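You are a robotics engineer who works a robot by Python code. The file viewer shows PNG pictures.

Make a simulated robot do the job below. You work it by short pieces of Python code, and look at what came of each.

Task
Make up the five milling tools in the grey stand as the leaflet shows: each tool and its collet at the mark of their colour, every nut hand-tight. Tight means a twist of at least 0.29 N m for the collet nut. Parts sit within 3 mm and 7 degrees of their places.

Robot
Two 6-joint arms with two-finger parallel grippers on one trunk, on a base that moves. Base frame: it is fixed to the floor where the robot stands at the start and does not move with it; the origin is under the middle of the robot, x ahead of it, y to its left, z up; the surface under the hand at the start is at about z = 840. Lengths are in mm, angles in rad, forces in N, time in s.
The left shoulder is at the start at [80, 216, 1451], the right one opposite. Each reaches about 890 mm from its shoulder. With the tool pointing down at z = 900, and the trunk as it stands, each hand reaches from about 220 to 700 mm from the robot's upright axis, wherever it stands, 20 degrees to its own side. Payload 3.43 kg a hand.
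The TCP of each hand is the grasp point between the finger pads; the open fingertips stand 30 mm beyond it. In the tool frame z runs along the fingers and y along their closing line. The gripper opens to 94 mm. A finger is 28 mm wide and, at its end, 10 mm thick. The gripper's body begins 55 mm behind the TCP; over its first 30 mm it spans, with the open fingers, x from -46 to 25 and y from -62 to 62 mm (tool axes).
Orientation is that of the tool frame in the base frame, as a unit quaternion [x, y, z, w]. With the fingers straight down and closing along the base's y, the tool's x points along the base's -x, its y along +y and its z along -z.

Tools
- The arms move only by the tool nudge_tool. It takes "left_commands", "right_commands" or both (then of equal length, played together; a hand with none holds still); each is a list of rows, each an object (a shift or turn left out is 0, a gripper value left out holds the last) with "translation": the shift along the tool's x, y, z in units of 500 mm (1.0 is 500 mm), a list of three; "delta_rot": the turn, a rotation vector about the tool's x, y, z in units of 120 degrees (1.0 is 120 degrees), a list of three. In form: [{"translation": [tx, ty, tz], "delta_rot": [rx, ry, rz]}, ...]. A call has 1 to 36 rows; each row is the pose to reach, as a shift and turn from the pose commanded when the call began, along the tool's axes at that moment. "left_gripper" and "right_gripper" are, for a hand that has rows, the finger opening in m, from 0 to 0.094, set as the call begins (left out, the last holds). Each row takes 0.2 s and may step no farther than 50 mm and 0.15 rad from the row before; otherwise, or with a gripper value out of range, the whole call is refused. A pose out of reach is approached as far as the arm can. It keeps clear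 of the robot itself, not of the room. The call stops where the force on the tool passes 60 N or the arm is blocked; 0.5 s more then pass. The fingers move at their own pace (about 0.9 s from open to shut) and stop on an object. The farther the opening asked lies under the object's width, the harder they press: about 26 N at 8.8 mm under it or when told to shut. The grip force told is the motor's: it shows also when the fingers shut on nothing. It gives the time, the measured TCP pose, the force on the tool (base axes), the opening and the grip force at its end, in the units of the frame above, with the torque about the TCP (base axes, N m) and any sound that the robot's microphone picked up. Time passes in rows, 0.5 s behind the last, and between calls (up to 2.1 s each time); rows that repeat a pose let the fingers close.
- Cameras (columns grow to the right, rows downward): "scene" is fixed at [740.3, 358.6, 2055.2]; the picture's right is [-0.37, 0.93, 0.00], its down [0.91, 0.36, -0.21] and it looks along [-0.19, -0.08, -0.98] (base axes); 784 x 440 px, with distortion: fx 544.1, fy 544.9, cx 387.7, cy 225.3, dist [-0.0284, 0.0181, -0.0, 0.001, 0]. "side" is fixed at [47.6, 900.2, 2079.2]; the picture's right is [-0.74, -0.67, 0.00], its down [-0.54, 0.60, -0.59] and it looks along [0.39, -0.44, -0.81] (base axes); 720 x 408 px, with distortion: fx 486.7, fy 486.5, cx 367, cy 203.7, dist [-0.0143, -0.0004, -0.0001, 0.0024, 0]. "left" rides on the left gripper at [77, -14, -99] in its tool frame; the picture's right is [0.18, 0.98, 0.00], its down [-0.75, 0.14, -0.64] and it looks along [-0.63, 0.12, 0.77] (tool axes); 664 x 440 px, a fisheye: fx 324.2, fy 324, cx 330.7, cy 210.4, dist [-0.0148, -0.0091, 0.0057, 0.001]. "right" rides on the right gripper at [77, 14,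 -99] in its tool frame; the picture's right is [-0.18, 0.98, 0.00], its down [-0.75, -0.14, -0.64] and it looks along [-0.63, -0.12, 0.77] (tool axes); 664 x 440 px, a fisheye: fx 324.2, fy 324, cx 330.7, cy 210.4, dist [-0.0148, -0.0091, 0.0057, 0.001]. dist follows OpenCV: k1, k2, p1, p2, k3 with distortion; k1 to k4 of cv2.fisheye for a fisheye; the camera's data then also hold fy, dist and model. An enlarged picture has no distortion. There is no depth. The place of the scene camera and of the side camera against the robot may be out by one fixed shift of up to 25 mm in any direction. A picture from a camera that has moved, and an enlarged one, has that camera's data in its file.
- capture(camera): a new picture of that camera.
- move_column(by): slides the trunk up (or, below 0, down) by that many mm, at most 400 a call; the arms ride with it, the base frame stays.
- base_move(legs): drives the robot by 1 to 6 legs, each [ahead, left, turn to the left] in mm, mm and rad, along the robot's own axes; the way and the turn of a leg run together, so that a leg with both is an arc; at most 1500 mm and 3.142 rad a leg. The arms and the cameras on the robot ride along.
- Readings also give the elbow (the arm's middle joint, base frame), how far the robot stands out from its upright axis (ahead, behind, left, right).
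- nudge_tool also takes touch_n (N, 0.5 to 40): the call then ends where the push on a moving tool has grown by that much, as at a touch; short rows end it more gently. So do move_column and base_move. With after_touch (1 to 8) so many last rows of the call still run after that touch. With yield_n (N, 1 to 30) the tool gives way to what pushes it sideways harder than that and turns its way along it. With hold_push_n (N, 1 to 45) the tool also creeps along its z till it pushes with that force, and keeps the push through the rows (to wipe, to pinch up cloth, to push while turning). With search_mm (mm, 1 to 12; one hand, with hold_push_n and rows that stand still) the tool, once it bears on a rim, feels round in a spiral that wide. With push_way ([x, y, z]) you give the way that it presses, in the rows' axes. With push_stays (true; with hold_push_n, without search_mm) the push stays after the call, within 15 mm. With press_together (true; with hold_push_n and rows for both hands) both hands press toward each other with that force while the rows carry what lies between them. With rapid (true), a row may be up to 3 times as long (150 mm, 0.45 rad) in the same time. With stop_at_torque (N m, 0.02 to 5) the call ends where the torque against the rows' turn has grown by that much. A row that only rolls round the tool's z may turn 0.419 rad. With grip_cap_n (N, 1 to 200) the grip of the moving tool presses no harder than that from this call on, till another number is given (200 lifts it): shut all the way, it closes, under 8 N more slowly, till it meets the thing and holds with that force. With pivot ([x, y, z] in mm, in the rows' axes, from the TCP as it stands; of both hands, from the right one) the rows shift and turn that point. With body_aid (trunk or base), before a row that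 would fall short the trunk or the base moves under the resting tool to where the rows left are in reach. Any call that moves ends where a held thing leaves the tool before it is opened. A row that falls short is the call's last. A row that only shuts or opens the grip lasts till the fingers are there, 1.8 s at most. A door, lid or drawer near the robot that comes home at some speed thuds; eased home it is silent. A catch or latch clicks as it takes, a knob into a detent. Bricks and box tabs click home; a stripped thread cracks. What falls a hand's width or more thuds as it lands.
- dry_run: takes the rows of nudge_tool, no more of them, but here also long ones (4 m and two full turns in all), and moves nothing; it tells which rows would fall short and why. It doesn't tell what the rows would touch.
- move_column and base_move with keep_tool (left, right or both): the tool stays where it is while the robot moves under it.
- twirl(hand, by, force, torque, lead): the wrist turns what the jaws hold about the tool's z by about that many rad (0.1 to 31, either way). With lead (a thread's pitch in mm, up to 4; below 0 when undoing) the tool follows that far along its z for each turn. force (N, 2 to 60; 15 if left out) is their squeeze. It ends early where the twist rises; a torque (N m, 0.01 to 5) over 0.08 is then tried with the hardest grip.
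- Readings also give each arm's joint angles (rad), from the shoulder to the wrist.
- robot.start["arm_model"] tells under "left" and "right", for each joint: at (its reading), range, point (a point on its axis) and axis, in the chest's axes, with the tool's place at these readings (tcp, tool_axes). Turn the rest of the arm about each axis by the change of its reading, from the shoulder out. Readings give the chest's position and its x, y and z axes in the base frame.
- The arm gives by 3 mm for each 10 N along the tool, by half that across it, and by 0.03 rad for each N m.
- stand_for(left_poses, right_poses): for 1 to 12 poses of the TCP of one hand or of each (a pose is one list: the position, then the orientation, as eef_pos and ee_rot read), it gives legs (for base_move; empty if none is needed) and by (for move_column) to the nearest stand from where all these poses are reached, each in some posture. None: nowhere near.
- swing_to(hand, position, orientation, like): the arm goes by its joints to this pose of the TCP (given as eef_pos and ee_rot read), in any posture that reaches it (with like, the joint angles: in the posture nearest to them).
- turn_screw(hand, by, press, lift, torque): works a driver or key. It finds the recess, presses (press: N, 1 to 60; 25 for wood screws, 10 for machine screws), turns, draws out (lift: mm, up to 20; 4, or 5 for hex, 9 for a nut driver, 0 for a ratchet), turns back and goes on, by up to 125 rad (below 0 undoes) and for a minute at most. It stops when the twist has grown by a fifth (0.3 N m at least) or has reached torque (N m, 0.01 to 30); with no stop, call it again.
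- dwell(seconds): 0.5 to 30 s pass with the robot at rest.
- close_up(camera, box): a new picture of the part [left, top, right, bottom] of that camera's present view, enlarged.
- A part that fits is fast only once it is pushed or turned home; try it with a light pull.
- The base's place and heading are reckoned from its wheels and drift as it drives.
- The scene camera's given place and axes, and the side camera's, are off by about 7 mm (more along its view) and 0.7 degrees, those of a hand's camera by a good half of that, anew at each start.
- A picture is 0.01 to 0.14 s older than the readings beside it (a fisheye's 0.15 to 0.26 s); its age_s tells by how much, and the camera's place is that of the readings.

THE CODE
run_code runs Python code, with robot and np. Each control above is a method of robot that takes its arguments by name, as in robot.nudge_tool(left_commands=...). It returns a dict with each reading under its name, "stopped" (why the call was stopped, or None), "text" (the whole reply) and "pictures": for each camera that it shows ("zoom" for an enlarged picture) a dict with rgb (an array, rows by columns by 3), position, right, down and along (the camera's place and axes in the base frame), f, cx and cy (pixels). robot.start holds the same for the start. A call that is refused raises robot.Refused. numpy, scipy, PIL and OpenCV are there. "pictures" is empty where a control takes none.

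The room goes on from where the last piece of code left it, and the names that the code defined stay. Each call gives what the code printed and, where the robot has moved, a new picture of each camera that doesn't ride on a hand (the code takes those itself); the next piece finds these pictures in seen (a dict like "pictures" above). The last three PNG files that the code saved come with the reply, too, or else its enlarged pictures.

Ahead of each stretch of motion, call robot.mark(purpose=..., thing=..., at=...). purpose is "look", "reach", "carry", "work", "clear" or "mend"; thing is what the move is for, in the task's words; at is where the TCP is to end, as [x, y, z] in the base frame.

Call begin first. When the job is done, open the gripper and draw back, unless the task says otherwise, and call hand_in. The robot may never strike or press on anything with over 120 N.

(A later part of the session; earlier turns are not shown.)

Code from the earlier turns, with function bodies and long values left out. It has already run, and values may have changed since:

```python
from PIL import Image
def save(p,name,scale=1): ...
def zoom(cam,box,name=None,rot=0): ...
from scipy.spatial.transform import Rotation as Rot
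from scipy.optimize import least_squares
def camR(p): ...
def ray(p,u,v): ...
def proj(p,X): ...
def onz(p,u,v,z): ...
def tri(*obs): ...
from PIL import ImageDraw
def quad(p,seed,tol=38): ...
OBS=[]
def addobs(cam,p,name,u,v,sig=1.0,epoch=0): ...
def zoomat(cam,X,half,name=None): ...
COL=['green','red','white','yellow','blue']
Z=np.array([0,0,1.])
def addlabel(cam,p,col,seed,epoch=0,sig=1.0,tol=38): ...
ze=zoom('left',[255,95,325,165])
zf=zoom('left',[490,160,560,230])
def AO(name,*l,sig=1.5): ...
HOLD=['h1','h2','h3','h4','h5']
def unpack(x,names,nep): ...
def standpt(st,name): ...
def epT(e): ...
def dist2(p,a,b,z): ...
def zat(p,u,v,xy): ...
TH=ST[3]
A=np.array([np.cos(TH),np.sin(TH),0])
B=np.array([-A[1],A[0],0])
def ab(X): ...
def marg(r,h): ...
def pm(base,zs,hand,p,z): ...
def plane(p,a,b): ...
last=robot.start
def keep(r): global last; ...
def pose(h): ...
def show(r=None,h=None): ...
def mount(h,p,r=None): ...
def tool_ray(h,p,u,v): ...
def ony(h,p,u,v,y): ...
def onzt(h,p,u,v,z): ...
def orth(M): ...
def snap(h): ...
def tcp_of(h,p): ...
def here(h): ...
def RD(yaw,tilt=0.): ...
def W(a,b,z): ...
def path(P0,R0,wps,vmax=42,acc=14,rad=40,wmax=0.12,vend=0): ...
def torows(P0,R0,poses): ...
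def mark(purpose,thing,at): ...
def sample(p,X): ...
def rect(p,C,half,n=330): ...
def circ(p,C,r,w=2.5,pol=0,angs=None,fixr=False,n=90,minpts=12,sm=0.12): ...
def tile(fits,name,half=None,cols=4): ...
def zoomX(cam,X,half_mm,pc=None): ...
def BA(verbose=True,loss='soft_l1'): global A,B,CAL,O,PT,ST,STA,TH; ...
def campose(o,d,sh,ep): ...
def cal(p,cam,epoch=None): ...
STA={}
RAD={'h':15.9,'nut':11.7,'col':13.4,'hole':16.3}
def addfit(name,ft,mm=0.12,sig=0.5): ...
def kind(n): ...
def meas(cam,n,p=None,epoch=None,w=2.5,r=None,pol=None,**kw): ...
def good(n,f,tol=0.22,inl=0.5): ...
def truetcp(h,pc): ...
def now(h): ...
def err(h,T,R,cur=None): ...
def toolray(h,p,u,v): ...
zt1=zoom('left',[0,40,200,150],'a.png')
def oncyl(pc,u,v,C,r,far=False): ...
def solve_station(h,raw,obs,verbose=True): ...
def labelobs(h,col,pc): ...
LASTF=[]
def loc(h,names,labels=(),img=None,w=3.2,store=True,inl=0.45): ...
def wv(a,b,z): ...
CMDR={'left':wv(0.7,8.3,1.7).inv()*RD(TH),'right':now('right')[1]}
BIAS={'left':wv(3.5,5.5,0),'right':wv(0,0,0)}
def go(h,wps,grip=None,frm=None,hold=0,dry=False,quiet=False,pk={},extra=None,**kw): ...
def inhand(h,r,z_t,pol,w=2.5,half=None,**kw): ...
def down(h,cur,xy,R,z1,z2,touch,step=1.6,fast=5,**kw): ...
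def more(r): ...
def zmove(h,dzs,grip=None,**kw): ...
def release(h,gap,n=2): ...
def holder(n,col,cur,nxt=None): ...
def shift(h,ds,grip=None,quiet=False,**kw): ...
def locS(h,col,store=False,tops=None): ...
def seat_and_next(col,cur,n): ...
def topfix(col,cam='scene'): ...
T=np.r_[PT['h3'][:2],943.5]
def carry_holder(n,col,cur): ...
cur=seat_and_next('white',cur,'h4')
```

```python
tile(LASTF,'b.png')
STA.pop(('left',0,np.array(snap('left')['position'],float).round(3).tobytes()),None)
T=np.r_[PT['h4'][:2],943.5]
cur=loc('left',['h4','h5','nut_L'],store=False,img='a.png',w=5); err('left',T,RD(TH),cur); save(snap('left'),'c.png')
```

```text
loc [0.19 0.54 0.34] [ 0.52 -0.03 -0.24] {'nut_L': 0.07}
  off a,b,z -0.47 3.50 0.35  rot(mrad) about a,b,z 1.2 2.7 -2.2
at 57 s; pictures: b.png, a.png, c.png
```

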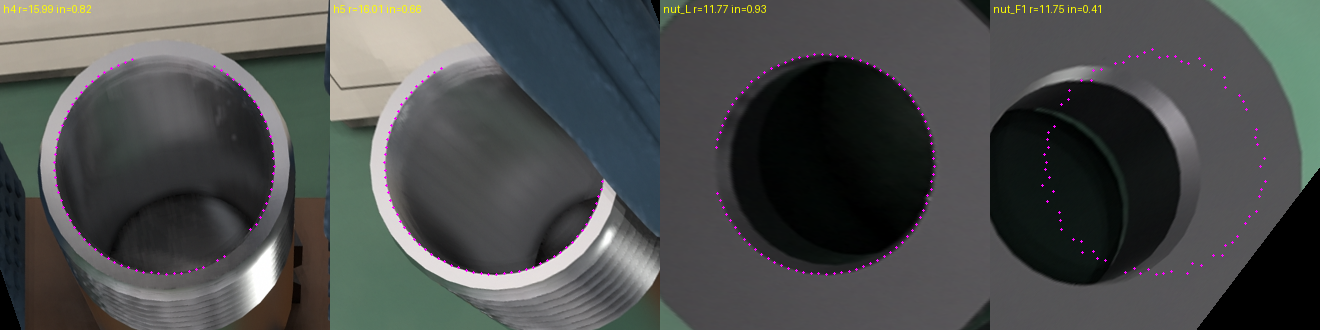

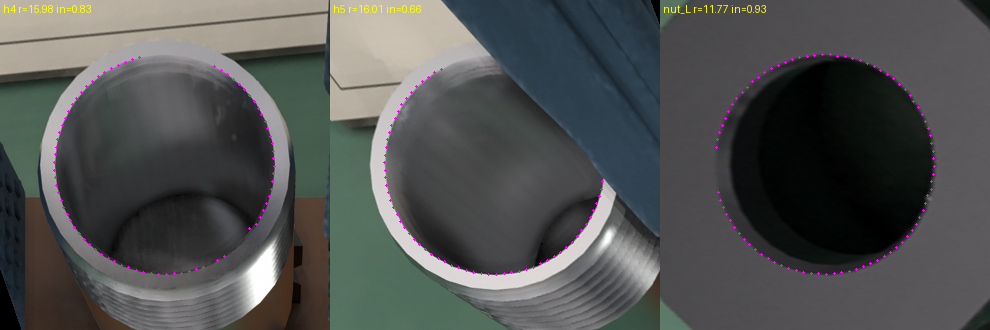

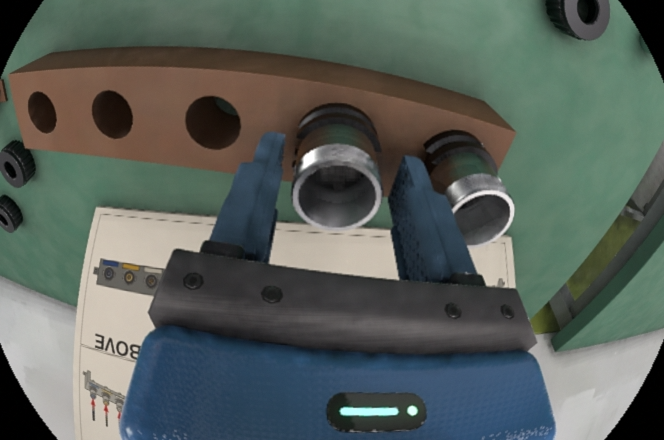

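```python
RAD.update(h=16.36,top=16.36)
def solve_station(h,raw,obs,verbose=True):
    P0,R0=campose(dict(cam=h,P=np.array(raw['position'],float),R=orth(camR(raw)),epoch=0),CAL['d'],CAL['sh'],CAL['ep'])
    X=np.array([o[1] for o in obs]); D=np.array([o[2]/np.linalg.norm(o[2]) for o in obs]); S=np.array([o[3] for o in obs])
    DD=np.array([o[4] if len(o)>4 else 1 for o in obs]); WD=np.array([1/(0.006*o[4]) if len(o)>4 else 0 for o in obs])
    def res(x,det=False):
        c=(X-P0-x[:3])@(Rot.from_rotvec(x[3:]).as_matrix()@R0); dist=np.linalg.norm(c,axis=1); e=(c/dist[:,None]-D)*dist[:,None]
        if det: return np.linalg.norm(e,axis=1)
        return np.r_[(e/S[:,None]).ravel(),(dist-DD)*WD,x[:3]/1.1,x[3:]/0.0017]
    s=least_squares(res,np.zeros(6),loss='soft_l1',f_scale=2,x_scale=[1,1,1,.002,.002,.002])
    STA[(h,0,np.array(raw['position'],float).round(3).tobytes())]=(P0+s.x[:3],Rot.from_rotvec(s.x[3:]).as_matrix()@R0)
    e=res(s.x,True)
    if verbose: print('  loc',s.x[:3],s.x[3:]*1000,sorted({o[0][:-3] if o[0].startswith('lab') else o[0] for o in obs}),'worst',e.max().round(2))
def loc(h,names,labels=(),img=None,w=3.5,store=False,inl=0.5):
    raw=snap(h); STA.pop((h,0,np.array(raw['position'],float).round(3).tobytes()),None); pc=cal(raw,h); obs=[]; LASTF.clear()
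    for n in names:
        k=kind(n)
        try: f=meas(h,n,zoomX(h,PT[n],RAD[k]+12,pc),w=w,pol={'h':1,'top':1,'nut':1,'col':-1,'ctop':-1,'hole':1}[k])
        except Exception as ex: f=None
        LASTF.append((n,f))
        if good(n,f,0.08+RAD[k]*3.2/(pc['position'][2]-PT[n][2]),inl):
            c=(f['C']-f['p']['position'])@camR(f['p']); obs.append((n,PT[n],c,0.15 if k!='nut' else 0.3,np.linalg.norm(c)*RAD[k]/f['r']))
            if store: addfit(n,f,mm=0.12 if k!='nut' else 0.3)
    for col in labels:
        for n,z,(u,v) in labelobs(h,col,pc):
            obs.append((n,standpt(ST,n),np.array([(u-z['cx'])/z['f'],(v-z['cy'])/z['f'],1]),0.25))
            if store:
                k=np.array(raw['position'],float).round(3).tobytes(); OBS[:]=[o for o in OBS if not(o['name']==n and o['cam']==h and o['P'].round(3).tobytes()==k)]
                addobs(h,z,n,u,v,0.7,0)
    if obs: solve_station(h,raw,obs)
    else: print('  no landmarks')
    if img and any(f for n,f in LASTF): tile(LASTF,img)
    return truetcp(h,cal(raw,h))
cur=loc('left',['h4','h5','nut_L']); err('left',T,RD(TH),cur)
assert np.linalg.norm((cur[0]-PT['h4'])[:2])<3.5
cur=carry_holder('h4','red',cur)
```

```text
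loc [ 1.26 -1.01  2.47] [ 0.02 -0.02  0.16] ['h4', 'h5', 'nut_L'] worst 0.13
  off a,b,z 0.30 1.77 2.46  rot(mrad) about a,b,z 0.7 2.8 -1.8
left t 57.9 pos [662.6, 503.7, 942.1] yaw 9.87 z [-0.0062, 0.0015, -1.0] F [0.0, 0.7, 0.9] T [0.05, 0.05, 0.0] gap 38.7 grip 23.1 q [0.173, 0.264, 0.0, 1.375, -0.002, -1.642, -0.164] stopped None
left t 61.4 pos [518.6, 271.9, 980.9] yaw 9.87 z [-0.004, -0.0003, -1.0] F [-0.4, -0.4, -5.6] T [-0.02, 0.0, 0.01] gap 38.7 grip 23.4 q [-0.45, -0.166, 0.0, 1.997, 0.002, -1.836, 0.459] stopped None
  >> ["left joints allow a turn about the tool's z of: [3.316, -2.443]"]
  loc [ 2.12 -1.01  0.92] [-1.6  -1.08  0.1 ] ['hole_green', 'lab_green', 'top_white', 'top_yellow'] worst 0.11
  off a,b,z -0.45 -1.25 -2.41  rot(mrad) about a,b,z 0.2 2.9 -1.4
  in hand [-0.92  0.42  2.  ] 16.41 0.8111111111111111
  correction -0.4670736047054544 0.8356110585711629
left t 64.5 pos [519.6, 272.8, 959.8] yaw 9.87 z [-0.006, -0.0005, -1.0] F [-0.1, -0.2, -4.5] T [-0.01, -0.01, 0.01] gap 38.7 grip 23.3 q [-0.447, -0.171, 0.0, 1.939, 0.002, -1.772, 0.456] stopped stopped in row 13 (left hand): the force on the tool changed by as much as was asked; the commanded pose now lies on the row's line, as far along as the tool got
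  >> ["stopped in row 13 (left hand): the force on the tool changed by as much as was asked; the commanded pose now lies on the row's line, as far along as the tool got"]
  loc [ 0.   -1.05 -0.17] [-0.75 -0.2  -0.9 ] ['hole_green', 'lab_green', 'lab_white', 'top_white', 'top_yellow'] worst 0.14
  off a,b,z 0.26 0.01 -0.66  rot(mrad) about a,b,z -1.4 4.8 -2.4
at 65 s; pictures: scene, side, a.png
```

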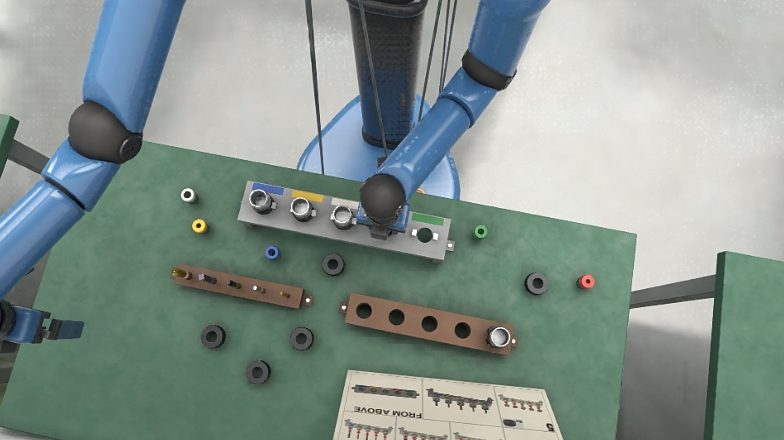

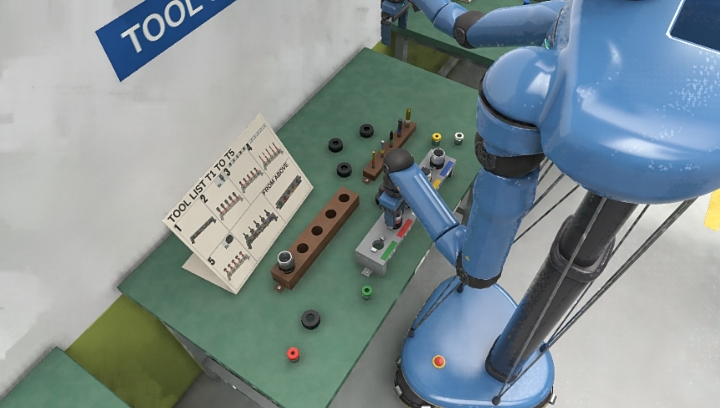

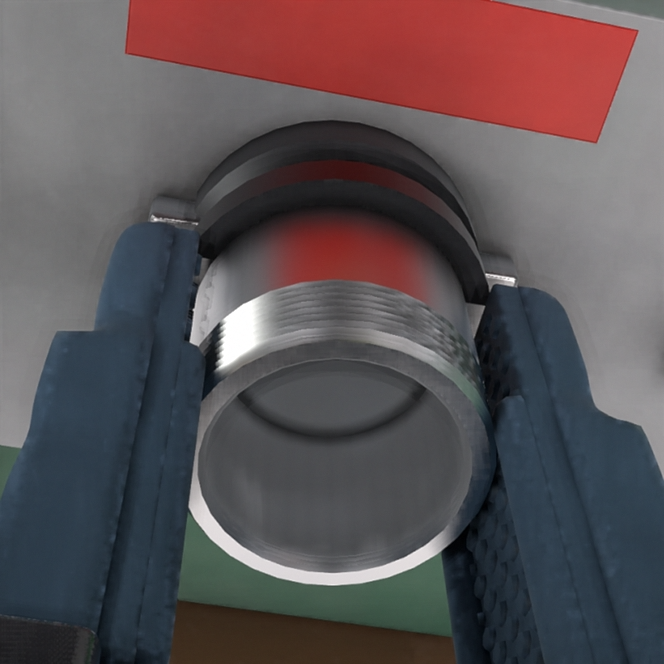

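```python
cur=seat_and_next('red',cur,'h5'); topfix('red')
cur=loc('left',['h5','nut_L','col_red']); err('left',np.r_[PT['h5'][:2],943.5],RD(TH),cur)
assert np.linalg.norm((cur[0]-PT['h5'])[:2])<3.5
cur=carry_holder('h5','green',cur)
```

```text
left t 65.2 pos [518.7, 272.5, 958.8] yaw 9.87 z [0.0038, 0.0023, -1.0] F [-0.2, -0.2, 0.9] T [0.0, -0.01, 0.01] gap 55.6 grip 0.1 q [-0.449, -0.175, 0.0, 1.937, -0.003, -1.761, 0.457] stopped None
left t 68.8 pos [648.3, 572.7, 944.0] yaw 9.87 z [-0.002, -0.0002, -1.0] F [0.6, 0.2, -0.6] T [0.02, -0.02, 0.0] gap 55.6 grip 0.0 q [0.325, 0.311, 0.0, 1.311, 0.0, -1.621, -0.316] stopped None
  >> ["left joints allow a turn about the tool's z of: [2.618, -3.316]"]
  loc [ 0.22 -1.4   0.38] [-0.27 -0.12 -0.24] ['h5'] worst 0.02
  off a,b,z -0.51 1.12 -0.13  rot(mrad) about a,b,z -0.4 -0.1 -1.8
top_red [-0.74 87.9 ] 16.32 1.0
  loc [ 0.18 -1.41  0.44] [-0.14 -0.01 -0.33] ['col_red', 'h5'] worst 0.04
  off a,b,z -0.56 1.12 -0.07  rot(mrad) about a,b,z -0.3 0.0 -1.9
left t 70.6 pos [650.0, 571.4, 943.1] yaw 9.87 z [-0.002, -0.0002, -1.0] F [-1.6, 0.5, 0.5] T [-0.02, 0.03, 0.0] gap 38.8 grip 23.2 q [0.321, 0.312, 0.0, 1.311, 0.0, -1.621, -0.312] stopped None
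left t 73.9 pos [504.4, 356.4, 985.0] yaw 9.87 z [-0.002, -0.0002, -1.0] F [0.3, -0.4, -6.1] T [0.0, -0.01, -0.01] gap 38.8 grip 23.6 q [-0.155, -0.241, 0.0, 2.077, 0.0, -1.836, 0.164] stopped None
  >> ["left joints allow a turn about the tool's z of: [3.142, -2.793]"]
  loc [ 0.66 -0.95 -0.53] [-1.8  -0.27  1.85] ['lab_green', 'lab_red', 'top_red', 'top_white'] worst 0.11
  off a,b,z -1.01 -3.07 0.89  rot(mrad) about a,b,z 0.5 1.0 -1.9
  in hand [-0.11  0.1   2.  ] 16.11 0.7777777777777778
  correction 0.9021780642860077 2.9753484990490797
left t 76.0 pos [505.9, 361.5, 968.9] yaw 9.87 z [-0.0042, 0.0016, -1.0] F [0.5, -1.2, -5.4] T [0.02, -0.03, -0.01] gap 38.8 grip 23.3 q [-0.14, -0.241, 0.0, 2.028, -0.002, -1.787, 0.148] stopped stopped in row 8 (left hand): the force on the tool changed by as much as was asked; the commanded pose now lies on the row's line, as far along as the tool got
  >> ["stopped in row 8 (left hand): the force on the tool changed by as much as was asked; the commanded pose now lies on the row's line, as far along as the tool got"]
  loc [ 0.2  -0.41  0.04] [-0.87  0.1   1.22] ['lab_red', 'top_red', 'top_white'] worst 0.1
  off a,b,z 1.40 1.29 8.11  rot(mrad) about a,b,z 0.4 0.3 -2.4
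at 76 s; pictures: scene, side, a.png
```

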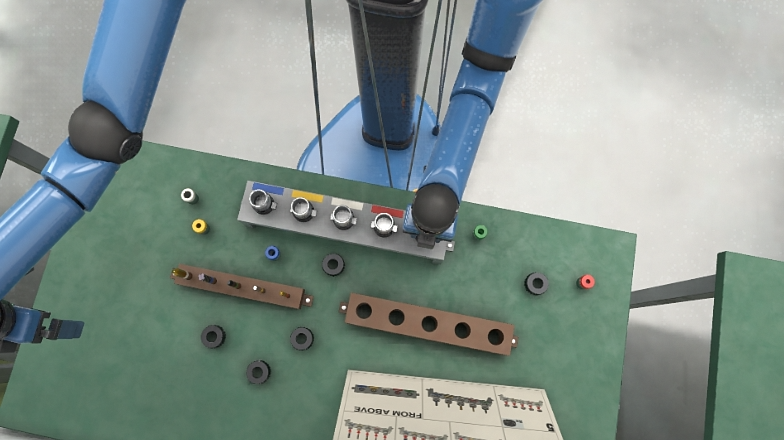

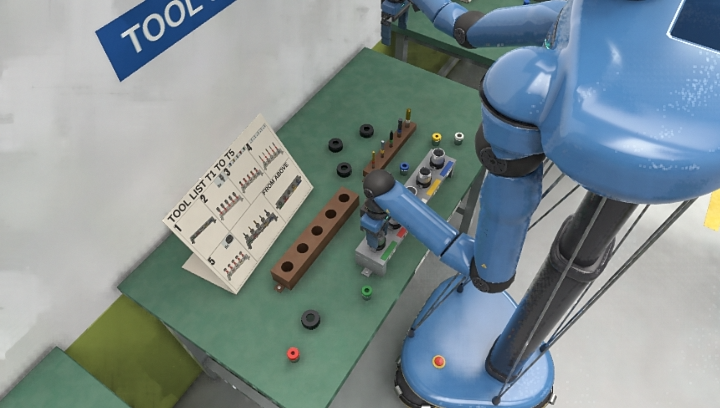

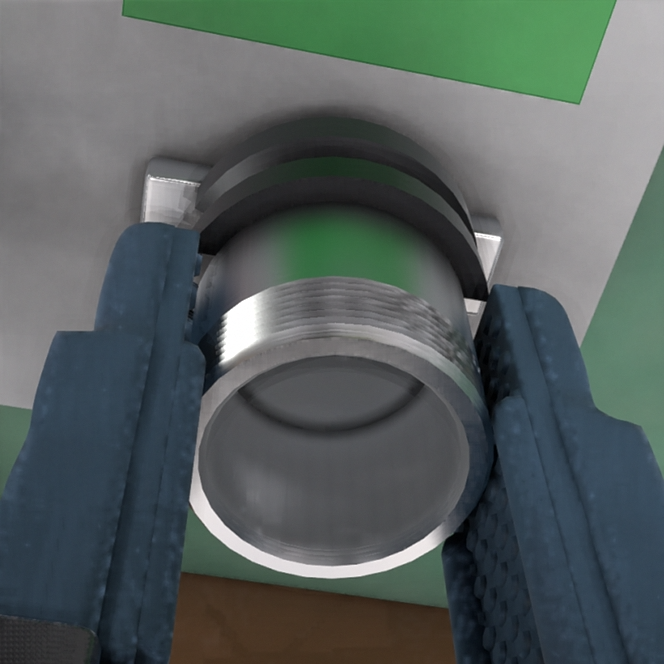

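```python
d=-1.25*A-1.3*B
shift('left',[d/2+0.5*Z,d+0.5*Z]+[d-k*Z for k in np.arange(1,13,1.5)],touch_n=10)
cur=locS('left','green',store=True); err('left',np.r_[PT['hole_green'][:2],961],RD(TH),cur)
f,c=inhand('left',16.3,2.7,0); print('  in hand',c,round(f['r'],2),f['inl'])
zq=zoom('left',[260,80,420,260],'a.png')
l=[]
for n in['col_green','col_red']:
    zz=zoomX('side',PT[n]-[0,0,15],45); l.append(zz['rgb'])
Image.fromarray(np.vstack(l)).save('b.png')
```

```text
left t 78.6 pos [503.9, 359.4, 962.1] yaw 9.87 z [-0.002, -0.0002, -1.0] F [-0.3, -0.4, -4.7] T [0.01, -0.01, -0.04] gap 38.8 grip 23.5 q [-0.143, -0.246, 0.0, 2.009, 0.0, -1.765, 0.154] stopped stopped in row 10 (left hand): the force on the tool changed by as much as was asked; the commanded pose now lies on the row's line, as far along as the tool got
  >> ["stopped in row 10 (left hand): the force on the tool changed by as much as was asked; the commanded pose now lies on the row's line, as far along as the tool got"]
  loc [-0.08 -1.09 -0.33] [-0.5   0.2   0.31] ['lab_red', 'top_red', 'top_white'] worst 0.07
  off a,b,z 0.14 0.13 1.15  rot(mrad) about a,b,z -0.7 0.1 -1.8
  in hand [-0.68  0.22  2.7 ] 16.22 0.7777777777777778
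at 79 s; pictures: scene, side, a.png, b.png
```

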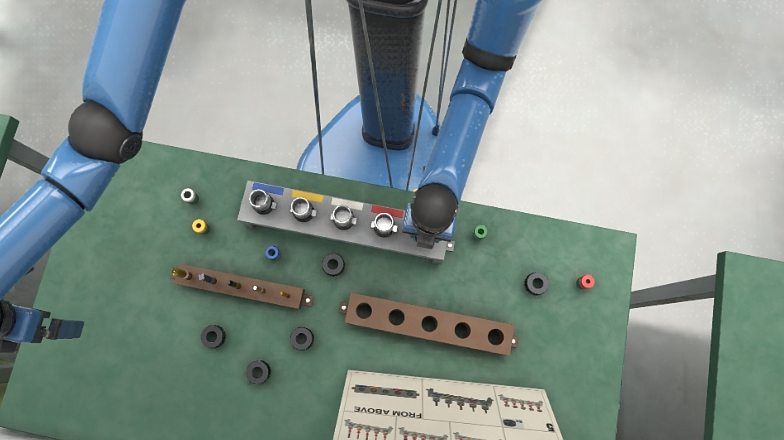

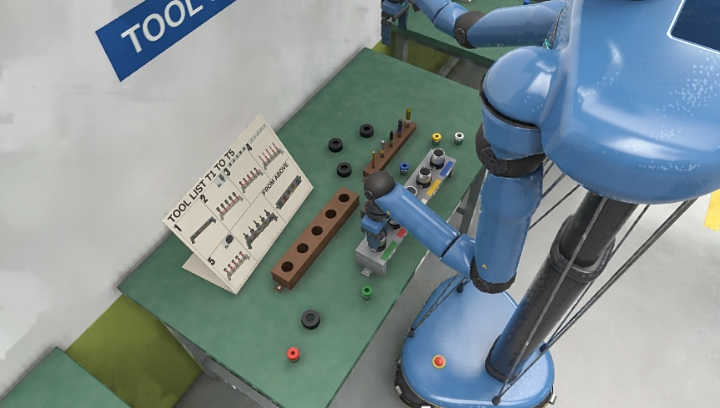

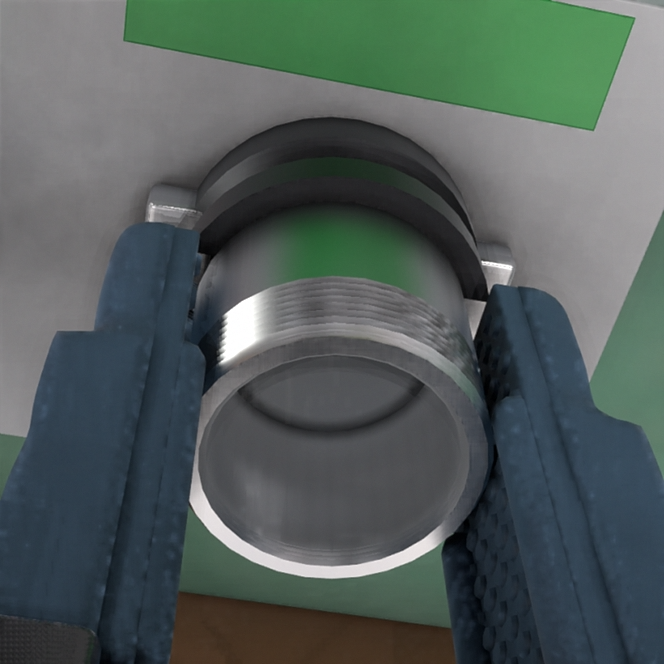

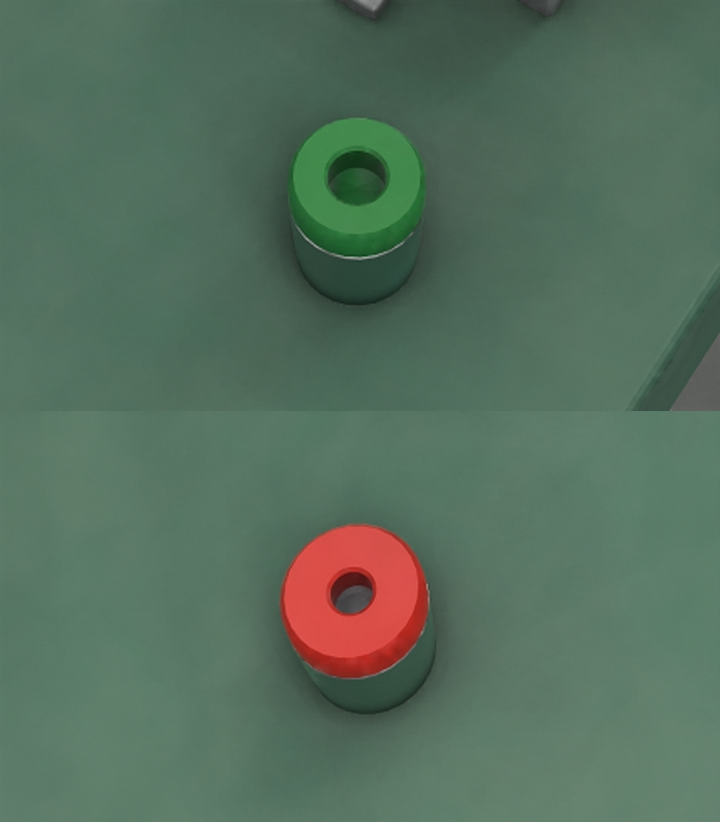

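```python
BA()
for k in['col_green','col_red','col_blue','col_yellow','col_white','top_blue','top_yellow','top_white','top_red','h1','nut_L','hole_white']: print(k,PT[k],ab(PT[k]))
def sideview(pc,C,z0,z1,half,k=12):
    """the picture laid on the upright plane through C that faces the camera"""
    v=(C-pc['position'])*[1,1,0]; v/=np.linalg.norm(v); s=np.cross(v,Z)
    zs=np.arange(z1,z0,-1/k); us=np.arange(-half,half,1/k)
    X=np.r_[C[:2],0]+zs[:,None,None]*Z+us[None,:,None]*s
    im=Image.fromarray(np.nan_to_num(sample(pc,X)).clip(0,255).astype(np.uint8)); d=ImageDraw.Draw(im)
    for z in range(int(np.ceil(z0/5))*5,int(z1),5): d.line([0,(z1-z)*k,12,(z1-z)*k],fill=(255,255,0)); d.text((14,(z1-z)*k-5),str(z),fill=(255,255,0))
    for u in range(-int(half//5)*5,int(half),5): d.line([(u+half)*k,0,(u+half)*k,10],fill=(255,255,0)); d.text(((u+half)*k-5,12),str(u),fill=(255,255,0))
    return np.array(im)
def overlay(pc,C,circles):
    im=Image.fromarray(pc['rgb']); d=ImageDraw.Draw(im); an=np.linspace(0,2*np.pi,73)
    for r,z in circles:
        for u,v in proj(pc,np.r_[C[:2],z]+r*(np.cos(an)[:,None]*A+np.sin(an)[:,None]*B)): d.point([u,v],fill=(255,0,255)); d.point([u+1,v],fill=(255,0,255))
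    return np.array(im)
pe=cal(ze,'left',1); pf=cal(zf,'left',1); pb=cal(zt1,'left')
zt=PT['col_green'][2]
Image.fromarray(np.hstack([overlay(pe,PT['col_green'],[(13.77,zt),(15.5,zt-10),(15,840)]),overlay(pf,PT['col_red'],[(13.77,zt),(15.5,zt-10),(15,840)])])).save('a.png')
Image.fromarray(np.hstack([sideview(pf,PT['col_red'],820,895,25),sideview(pb,PT['col_blue'],820,895,25)])).save('b.png')
```

```text
scene [ 0.82 -0.46 -0.89] [-0.2  -0.08  0.44] sd [3.77 3.81 4.63] [0.14 0.08 0.08]
side [-0.96  1.08  3.25] [ 0.65 -0.28 -0.19] sd [3.72 3.82 4.71] [0.08 0.09 0.08]
left [-4.37 -1.83 -5.2 ] [ 0.12 -0.09 -0.27] sd [0.22 0.35 0.53] [0.1  0.05 0.05]
right [ 2.56 -3.64  3.38] [0.02 0.17 0.1 ] sd [0.43 0.52 0.51] [0.18 0.14 0.1 ]
shift [  0.95  10.71 -12.54] stand [535.4  185.55 906.96] 9.98 [ 87.99 -35.04  16.02  68.05  -0.     0.32] sd [0.39 0.33 0.59] ep [-5.37 -2.89 -0.01] finger [13.5  29.69]
  station left [ 336.  492. 1099.] [ 0.04 -0.13 -0.2 ] [-1.77 -0.89  0.26] n 26 rms 0.87
  station right [ 586. -412. 1187.] [-0.07  0.09  0.06] [ 0.32  0.11 -0.02] n 9 rms 0.69
  station left [ 445.  668. 1152.] [ 0.16  0.52 -0.44] [0.86 0.4  1.44] n 6 rms 0.68
  station right [ 839. -183. 1239.] [0.17 0.12 0.09] [ 0.36 -0.42 -0.3 ] n 7 rms 0.68
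  station left [ 542.  470. 1118.] [-0.58  0.42  0.51] [ 2.02  1.   -0.23] n 6 rms 0.04
  station left [ 625.  268. 1083.] [-0.46  0.17  0.23] [ 0.33  1.19 -0.81] n 6 rms 0.05
  station left [ 626.  268. 1042.] [ 0.14 -0.9  -0.97] [-0.9   0.17 -0.93] n 3 rms 0.05
  station left [ 623.  267. 1099.] [ 1.28 -1.05  0.07] [-0.71 -0.88 -0.83] n 4 rms 0.06
  station left [ 491.  -15. 1120.] [ 0.24 -0.12 -0.2 ] [ 0.   -1.04  1.11] n 16 rms 0.07
  station left [ 491.  -16. 1058.] [-0.23  0.18  0.67] [ 0.16  0.46 -0.9 ] n 12 rms 0.05
  station left [ 614.  340. 1079.] [-0.41  0.02 -0.14] [-0.07  0.39  0.57] n 4 rms 0.03
  station left [ 479.   72. 1118.] [0.39 0.67 0.66] [-0.02 -0.8   0.43] n 13 rms 0.11
  station left [ 432.  332. 1062.] [-0.29 -0.44 -0.39] [-0.15  0.46 -0.23] n 6 rms 0.06
worst [(3.0, 'left', 2, 'h1'), (2.1, 'left', 2, 'nut_F2'), (1.5, 'right', 3, 'col_blue'), (1.5, 'left', 4, 'h2'), (1.4, 'left', 2, 'hole_yellow'), (1.3, 'side', 1, 'nut_F3'), (1.3, 'right', 5, 'nut_F3'), (1.3, 'right', 3, 'nut_F1')]
col_green [446.18 470.84 873.18] [-38.41 296.44]
col_red [466.59 722.25 873.2 ] [ 25.29 540.51]
col_blue [654.12  60.72 873.18] [  95.27 -143.52]
col_yellow [ 657.63 -114.76  873.2 ] [  68.31 -316.95]
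col_white [ 602.8  -168.9   873.17] [   4.92 -360.76]
top_blue [566.37  11.59 959.1 ] [   0.35 -176.69]
top_yellow [551.48  98.25 959.1 ] [  0.7  -88.76]
top_white [535.34 185.86 959.1 ] [-0.01  0.32]
top_red [519.41 271.98 959.1 ] [-0.76 87.9 ]
h1 [698.83 295.49 941.42] [180.02  79.94]
nut_L [506.72 624.98 860.11] [ 47.95 437.75]
hole_white [535.4  185.55 906.96] [0. 0.]
at 79 s; pictures: a.png, b.png
```

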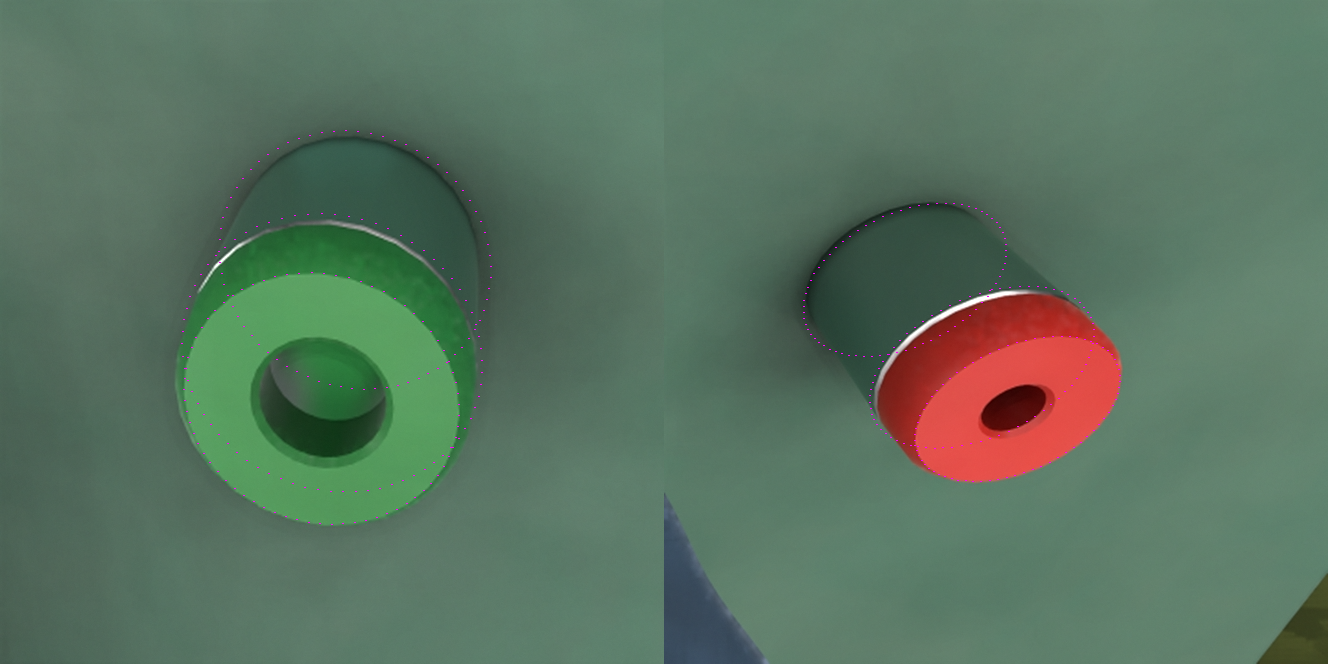

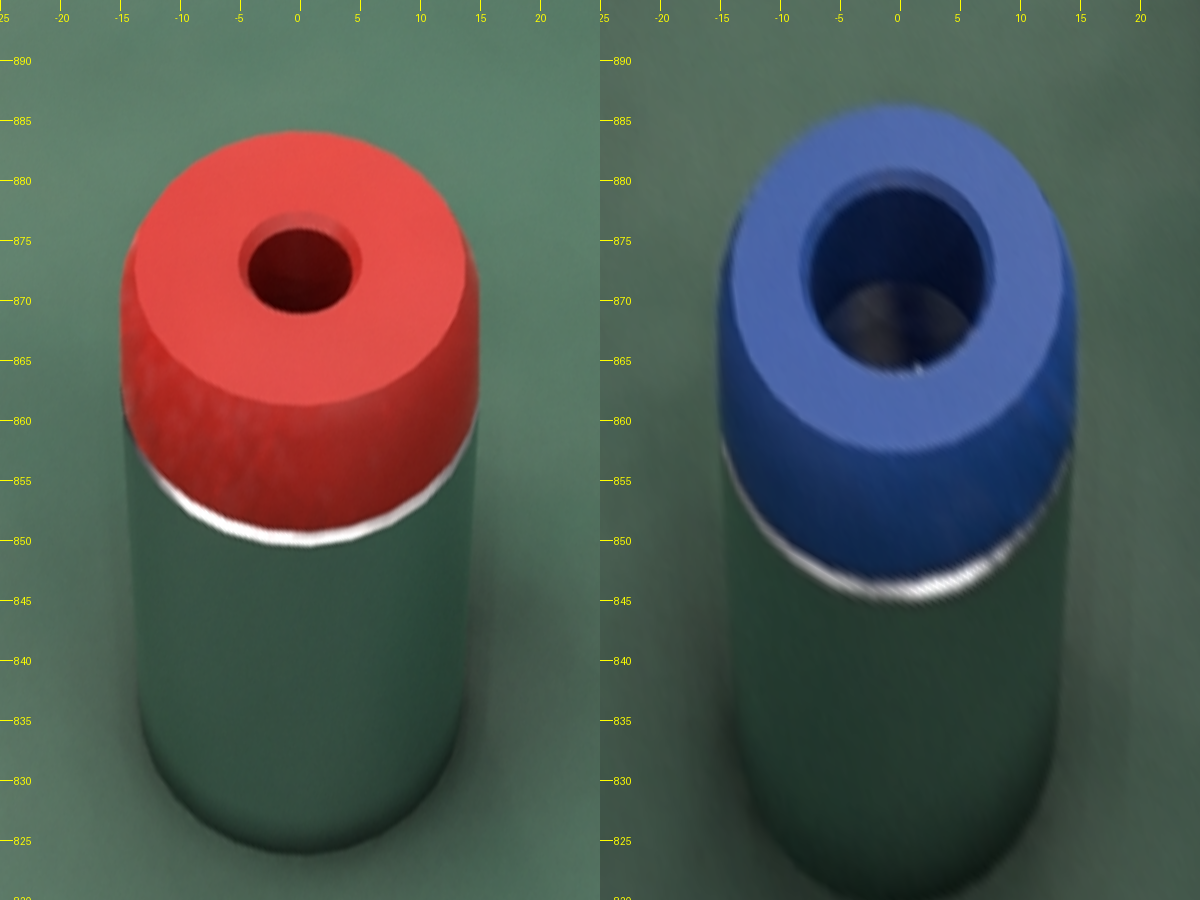

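```python
KF={'left':dict(p=cur[0].copy(),v=np.array([.2,.2,1.])),'right':dict(p=now('right')[0],v=np.array([1.5,1.5,1.5]))}
def upd(h,cur,sig=1.0):
    k=KF[h]; s=np.array([sig,sig,max(sig,0.7)])**2; K=k['v']/(k['v']+s); e=cur[0]-k['p']
    k['p']=k['p']+K*e; k['v']=(1-K)*k['v']
    print(f"  seen-aim a,b,z {e@A:.2f} {e@B:.2f} {e[2]:.2f} gain {K[0]:.2f}")
def run(h,ps,grip=None,dry=False,quiet=False,**kw):
    k=KF[h]; args={h+'_commands':torows(k['p'],CMDR[h],[(p,BIAS[h].inv()*R) for p,R in ps])}
    if dry: return robot.dry_run(**args)['text']
    if grip is not None: args[h+'_gripper']=grip/1000
    r=keep(robot.nudge_tool(**args,**kw)); dist=np.linalg.norm(ps[-1][0]-k['p'])
    k['p']=np.array(ps[-1][0],float); CMDR[h]=BIAS[h].inv()*ps[-1][1]; k['v']=k['v']+(0.0017*dist)**2+0.02
    if r['stopped'] or kw.get('hold_push_n'): k['p'][2]=r[h+'_eef_pos'][2]; k['v'][2]=4
    if grip is not None: k['v'][2]+=0.3
    if not quiet:
        show(r,h); t=[s for s in r['text'].split('\n') if s and not s.startswith(('t:','left_','right_','trunk travel','robot x','stands out','chest ','left joints allow','right joints allow','stopped in row'))]
        if t: print('  >>',t)
    return r
def plan(h,wps,**pk): return path(KF[h]['p'],BIAS[h]*CMDR[h],wps,**{'acc':8,**pk})
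def mv(h,wps,grip=None,check=True,pk={},**kw):
    ps=plan(h,wps,**pk)
    if check:
        t=run(h,ps,dry=True); assert t.startswith('every row'),t
    return run(h,ps,grip,**kw)
def lower(h,xy,R,z1,z2,touch,step=1.6,fast=5,**kw):
    z0=KF[h]['p'][2]; n1=max(int(np.ceil((z0-z1)/fast)),0); zs=list(np.linspace(z0,z1,n1+1)[1:]) if n1 else []
    z0=z1 if n1 else z0; zs+=list(np.linspace(z0,z2,int(np.ceil((z0-z2)/step))+1)[1:])
    return run(h,[(np.r_[xy[:2],z],R) for z in zs],touch_n=touch,**kw)
R0=RD(TH)
mark('clear','tool holder at the green mark',[*cur[0][:2],1000])
run('left',[(KF['left']['p']-1.5*Z,R0)],grip=50); KF['left']['p'][2]+=1.0
PT['top_green']=np.r_[PT['hole_green'][:2],959.1]
T=np.r_[PT['col_green'][:2],894.7]; mark('reach','green collet',T)
mv('left',[(np.r_[KF['left']['p'][:2],1006],R0,18),(np.r_[T[:2],995],R0,40),(T,R0)])
cur=loc('left',['col_green','nut_L','col_red'],img='a.png'); err('left',T,R0,cur); upd('left',cur,1.0)
topfix('green'); [topfix(c) for c in COL[1:]]
save(snap('left'),'b.png',1.5)
```

```text
left t 80.0 pos [504.1, 360.9, 960.4] yaw 9.87 z [-0.002, -0.0002, -1.0] F [0.5, -0.6, -0.2] T [0.0, -0.03, 0.01] gap 49.7 grip 0.0 q [-0.143, -0.248, 0.0, 2.004, 0.0, -1.756, 0.152] stopped None
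left t 82.4 pos [443.9, 471.3, 893.7] yaw 9.87 z [-0.002, -0.0002, -1.0] F [-0.1, -0.4, -0.3] T [-0.01, 0.01, -0.02] gap 49.7 grip 0.0 q [0.353, -0.321, 0.0, 1.852, 0.0, -1.532, -0.344] stopped None
  no landmarks
  off a,b,z -2.26 -0.65 -3.93  rot(mrad) about a,b,z -0.1 1.7 0.6
  seen-aim a,b,z -2.26 -0.65 -3.93 gain 0.23
top_green [  0.02 176.18] 16.3 1.0
top_red [-0.66 87.9 ] 16.33 1.0
top_white [0.1  0.34] 16.34 1.0
top_yellow [  0.25 -87.89] 16.32 1.0
top_blue [   0.46 -176.66] 16.31 1.0
at 82 s; pictures: scene, side, a.png, b.png
```

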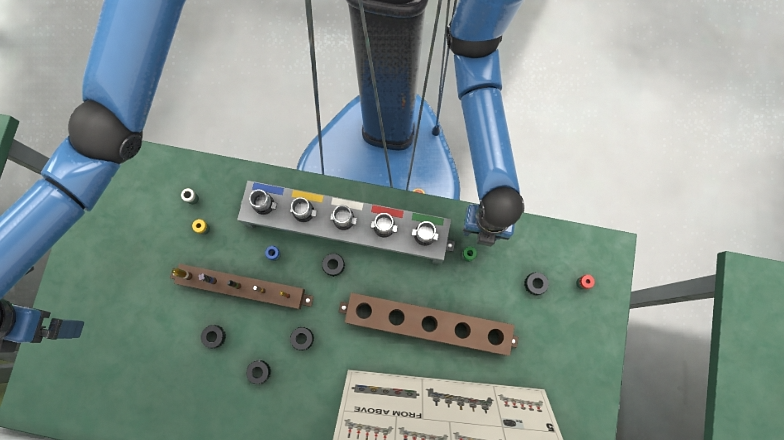

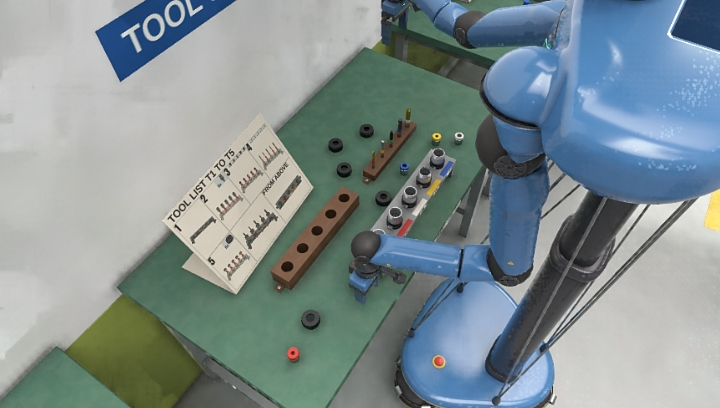

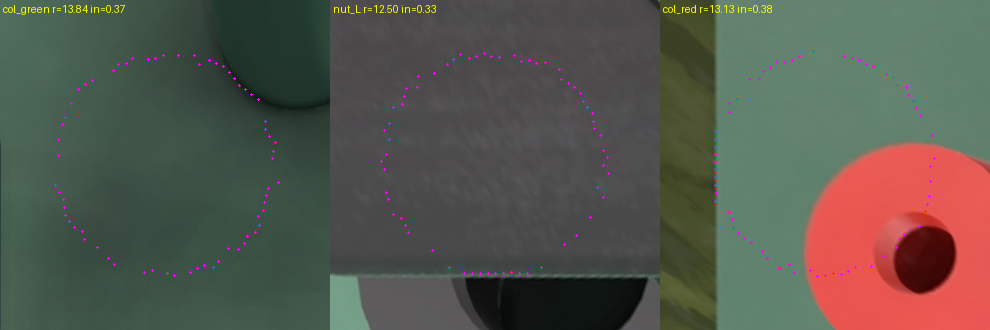

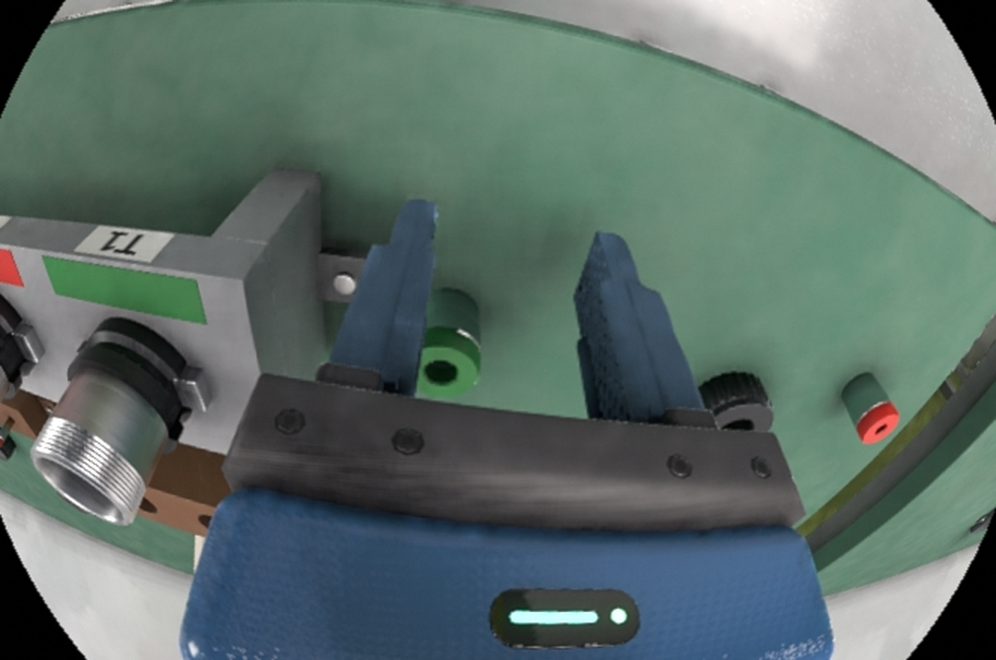

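```python
print(last['text'])
old=PT['col_green'].copy()
ps=path(W(0.1,176.1,961.6),R0,[(W(0.1,176.1,1006),R0,18),(np.r_[T[:2],995],R0,40),(T,R0)],acc=8)
for p,R in ps: print(ab(p),p[2].round(1))
g=onz(cal(seen['scene'],'scene'),470,254,873.2); print(g,ab(g),np.linalg.norm(g-old))
f=circ(cal(zoomX('scene',g,40),'scene'),g,13.77,pol=-1,w=4); print(ab(f['C']),f['r'],f['inl'],np.linalg.norm(f['C']-old)); save(f['p'],'a.png')
zoom('left',[230,120,420,290],'b.png')
```

```text
t: 82.4
left_eef_pos: [443.9, 471.3, 893.7]
left_ee_rot: [-0.086, 0.996, 0.0, -0.001]
left_wrist_force: [-0.1, -0.4, -0.3]
left_ft_torque: [-0.01, 0.01, -0.02]
left_finger_gap: 49.7
left_grasp_force: 0.0
left_joint angles: [0.353, -0.321, 0.0, 1.852, 0.0, -1.532, -0.344]
left_elbow: [167.2, 313.9, 1150.0]
right_eef_pos: [918.6, -183.2, 1140.8]
right_ee_rot: [-0.082, 0.997, 0.001, 0.0]
right_wrist_force: [0.4, 0.7, 0.5]
right_ft_torque: [-0.03, 0.01, 0.02]
right_finger_gap: 94.0
right_grasp_force: 0.1
right_joint angles: [0.346, 0.881, 0.0, 0.941, 0.0, -1.824, -0.346]
right_elbow: [607.3, -123.9, 1301.1]
left joints allow a turn about the tool's z of: [2.618, -3.316]
trunk travel left (down, up): [-835.0, 5.0]
robot x, y, heading: [196.0, 131.8, 0.167]
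stands out: [713.0, 392.0, 378.0, 488.0]
chest position: [194.6, 128.8, 1504.6]
chest axes: [[0.9866, 0.1632, -0.0003], [-0.1632, 0.9866, 0.0], [0.0003, 0.0001, 1.0]]
[  0.1 176.1] 967.1
[  0.1 176.1] 980.5
[ -1.18 180.09] 1000.8
[ -9.77 206.94] 1003.2
[-21.02 242.11] 1000.0
[-33.25 280.32] 991.6
[-38.33 296.2 ] 960.9
[-38.41 296.44] 932.6
[-38.41 296.44] 912.1
[-38.41 296.44] 899.4
[-38.41 296.44] 894.7
[502.05 465.13 873.2 ] [ 15.63 281.13] 56.16691622413152
[ 13.62 280.93] 13.725851661776321 0.9777777777777777 54.288536368499884
at 82 s; pictures: a.png, b.png
```

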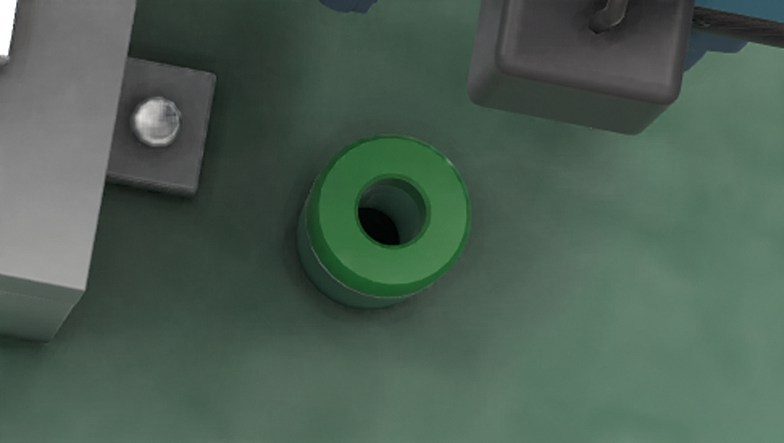

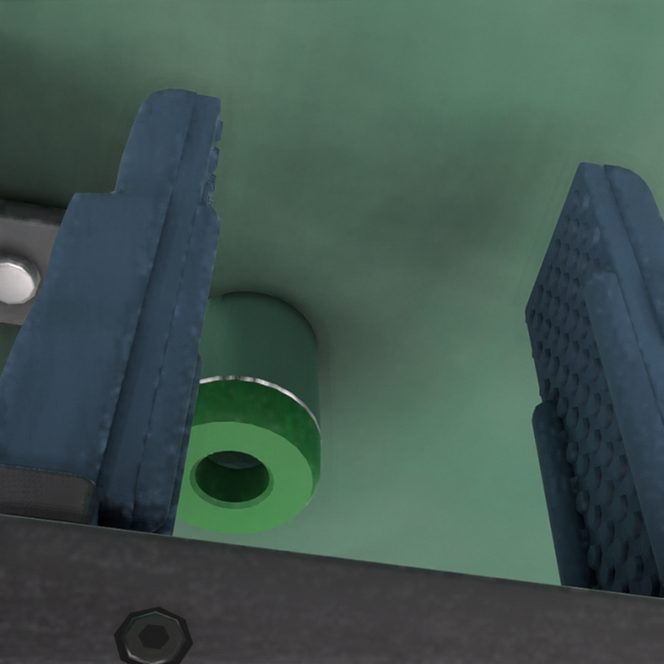

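```python
PT['col_green']=f['C'].copy(); OBS[:]=[o for o in OBS if o['name']!='col_green' or o.update(name='col_green_old') is not None or True]
KF['left']['p']=T.copy()
cur=loc('left',['col_green','top_green'],labels=['green'],w=6,inl=0.4,img='a.png'); err('left',T,R0,cur); upd('left',cur,1.0)
T=np.r_[PT['col_green'][:2],894.7]; mark('mend','green collet, found 54 mm from its place',T)
mv('left',[(T-38*A,R0,14),(T,R0)],pk=dict(vmax=16,acc=5))
cur=loc('left',['col_green','top_green'],labels=['green'],img='b.png'); err('left',T,R0,cur); upd('left',cur,0.7)
save(snap('left'),'c.png',1.5)
```

```text
no landmarks
  off a,b,z -2.26 -0.65 -3.93  rot(mrad) about a,b,z -0.1 1.7 0.6
  seen-aim a,b,z -2.26 -0.65 -3.93 gain 0.19
left t 84.1 pos [499.2, 465.8, 895.8] yaw 9.87 z [-0.002, -0.0002, -1.0] F [0.1, 0.2, 0.1] T [0.02, 0.01, 0.02] gap 49.7 grip 0.0 q [0.243, -0.194, 0.0, 1.752, 0.0, -1.56, -0.232] stopped None
  loc [-1.83 -1.31 -0.46] [-0.37  0.51 -0.1 ] ['col_green'] worst 0.03
  off a,b,z -3.16 0.68 0.20  rot(mrad) about a,b,z 1.5 0.7 -1.7
  seen-aim a,b,z -3.16 0.68 0.20 gain 0.31
at 84 s; pictures: scene, side, a.png, b.png, c.png
```

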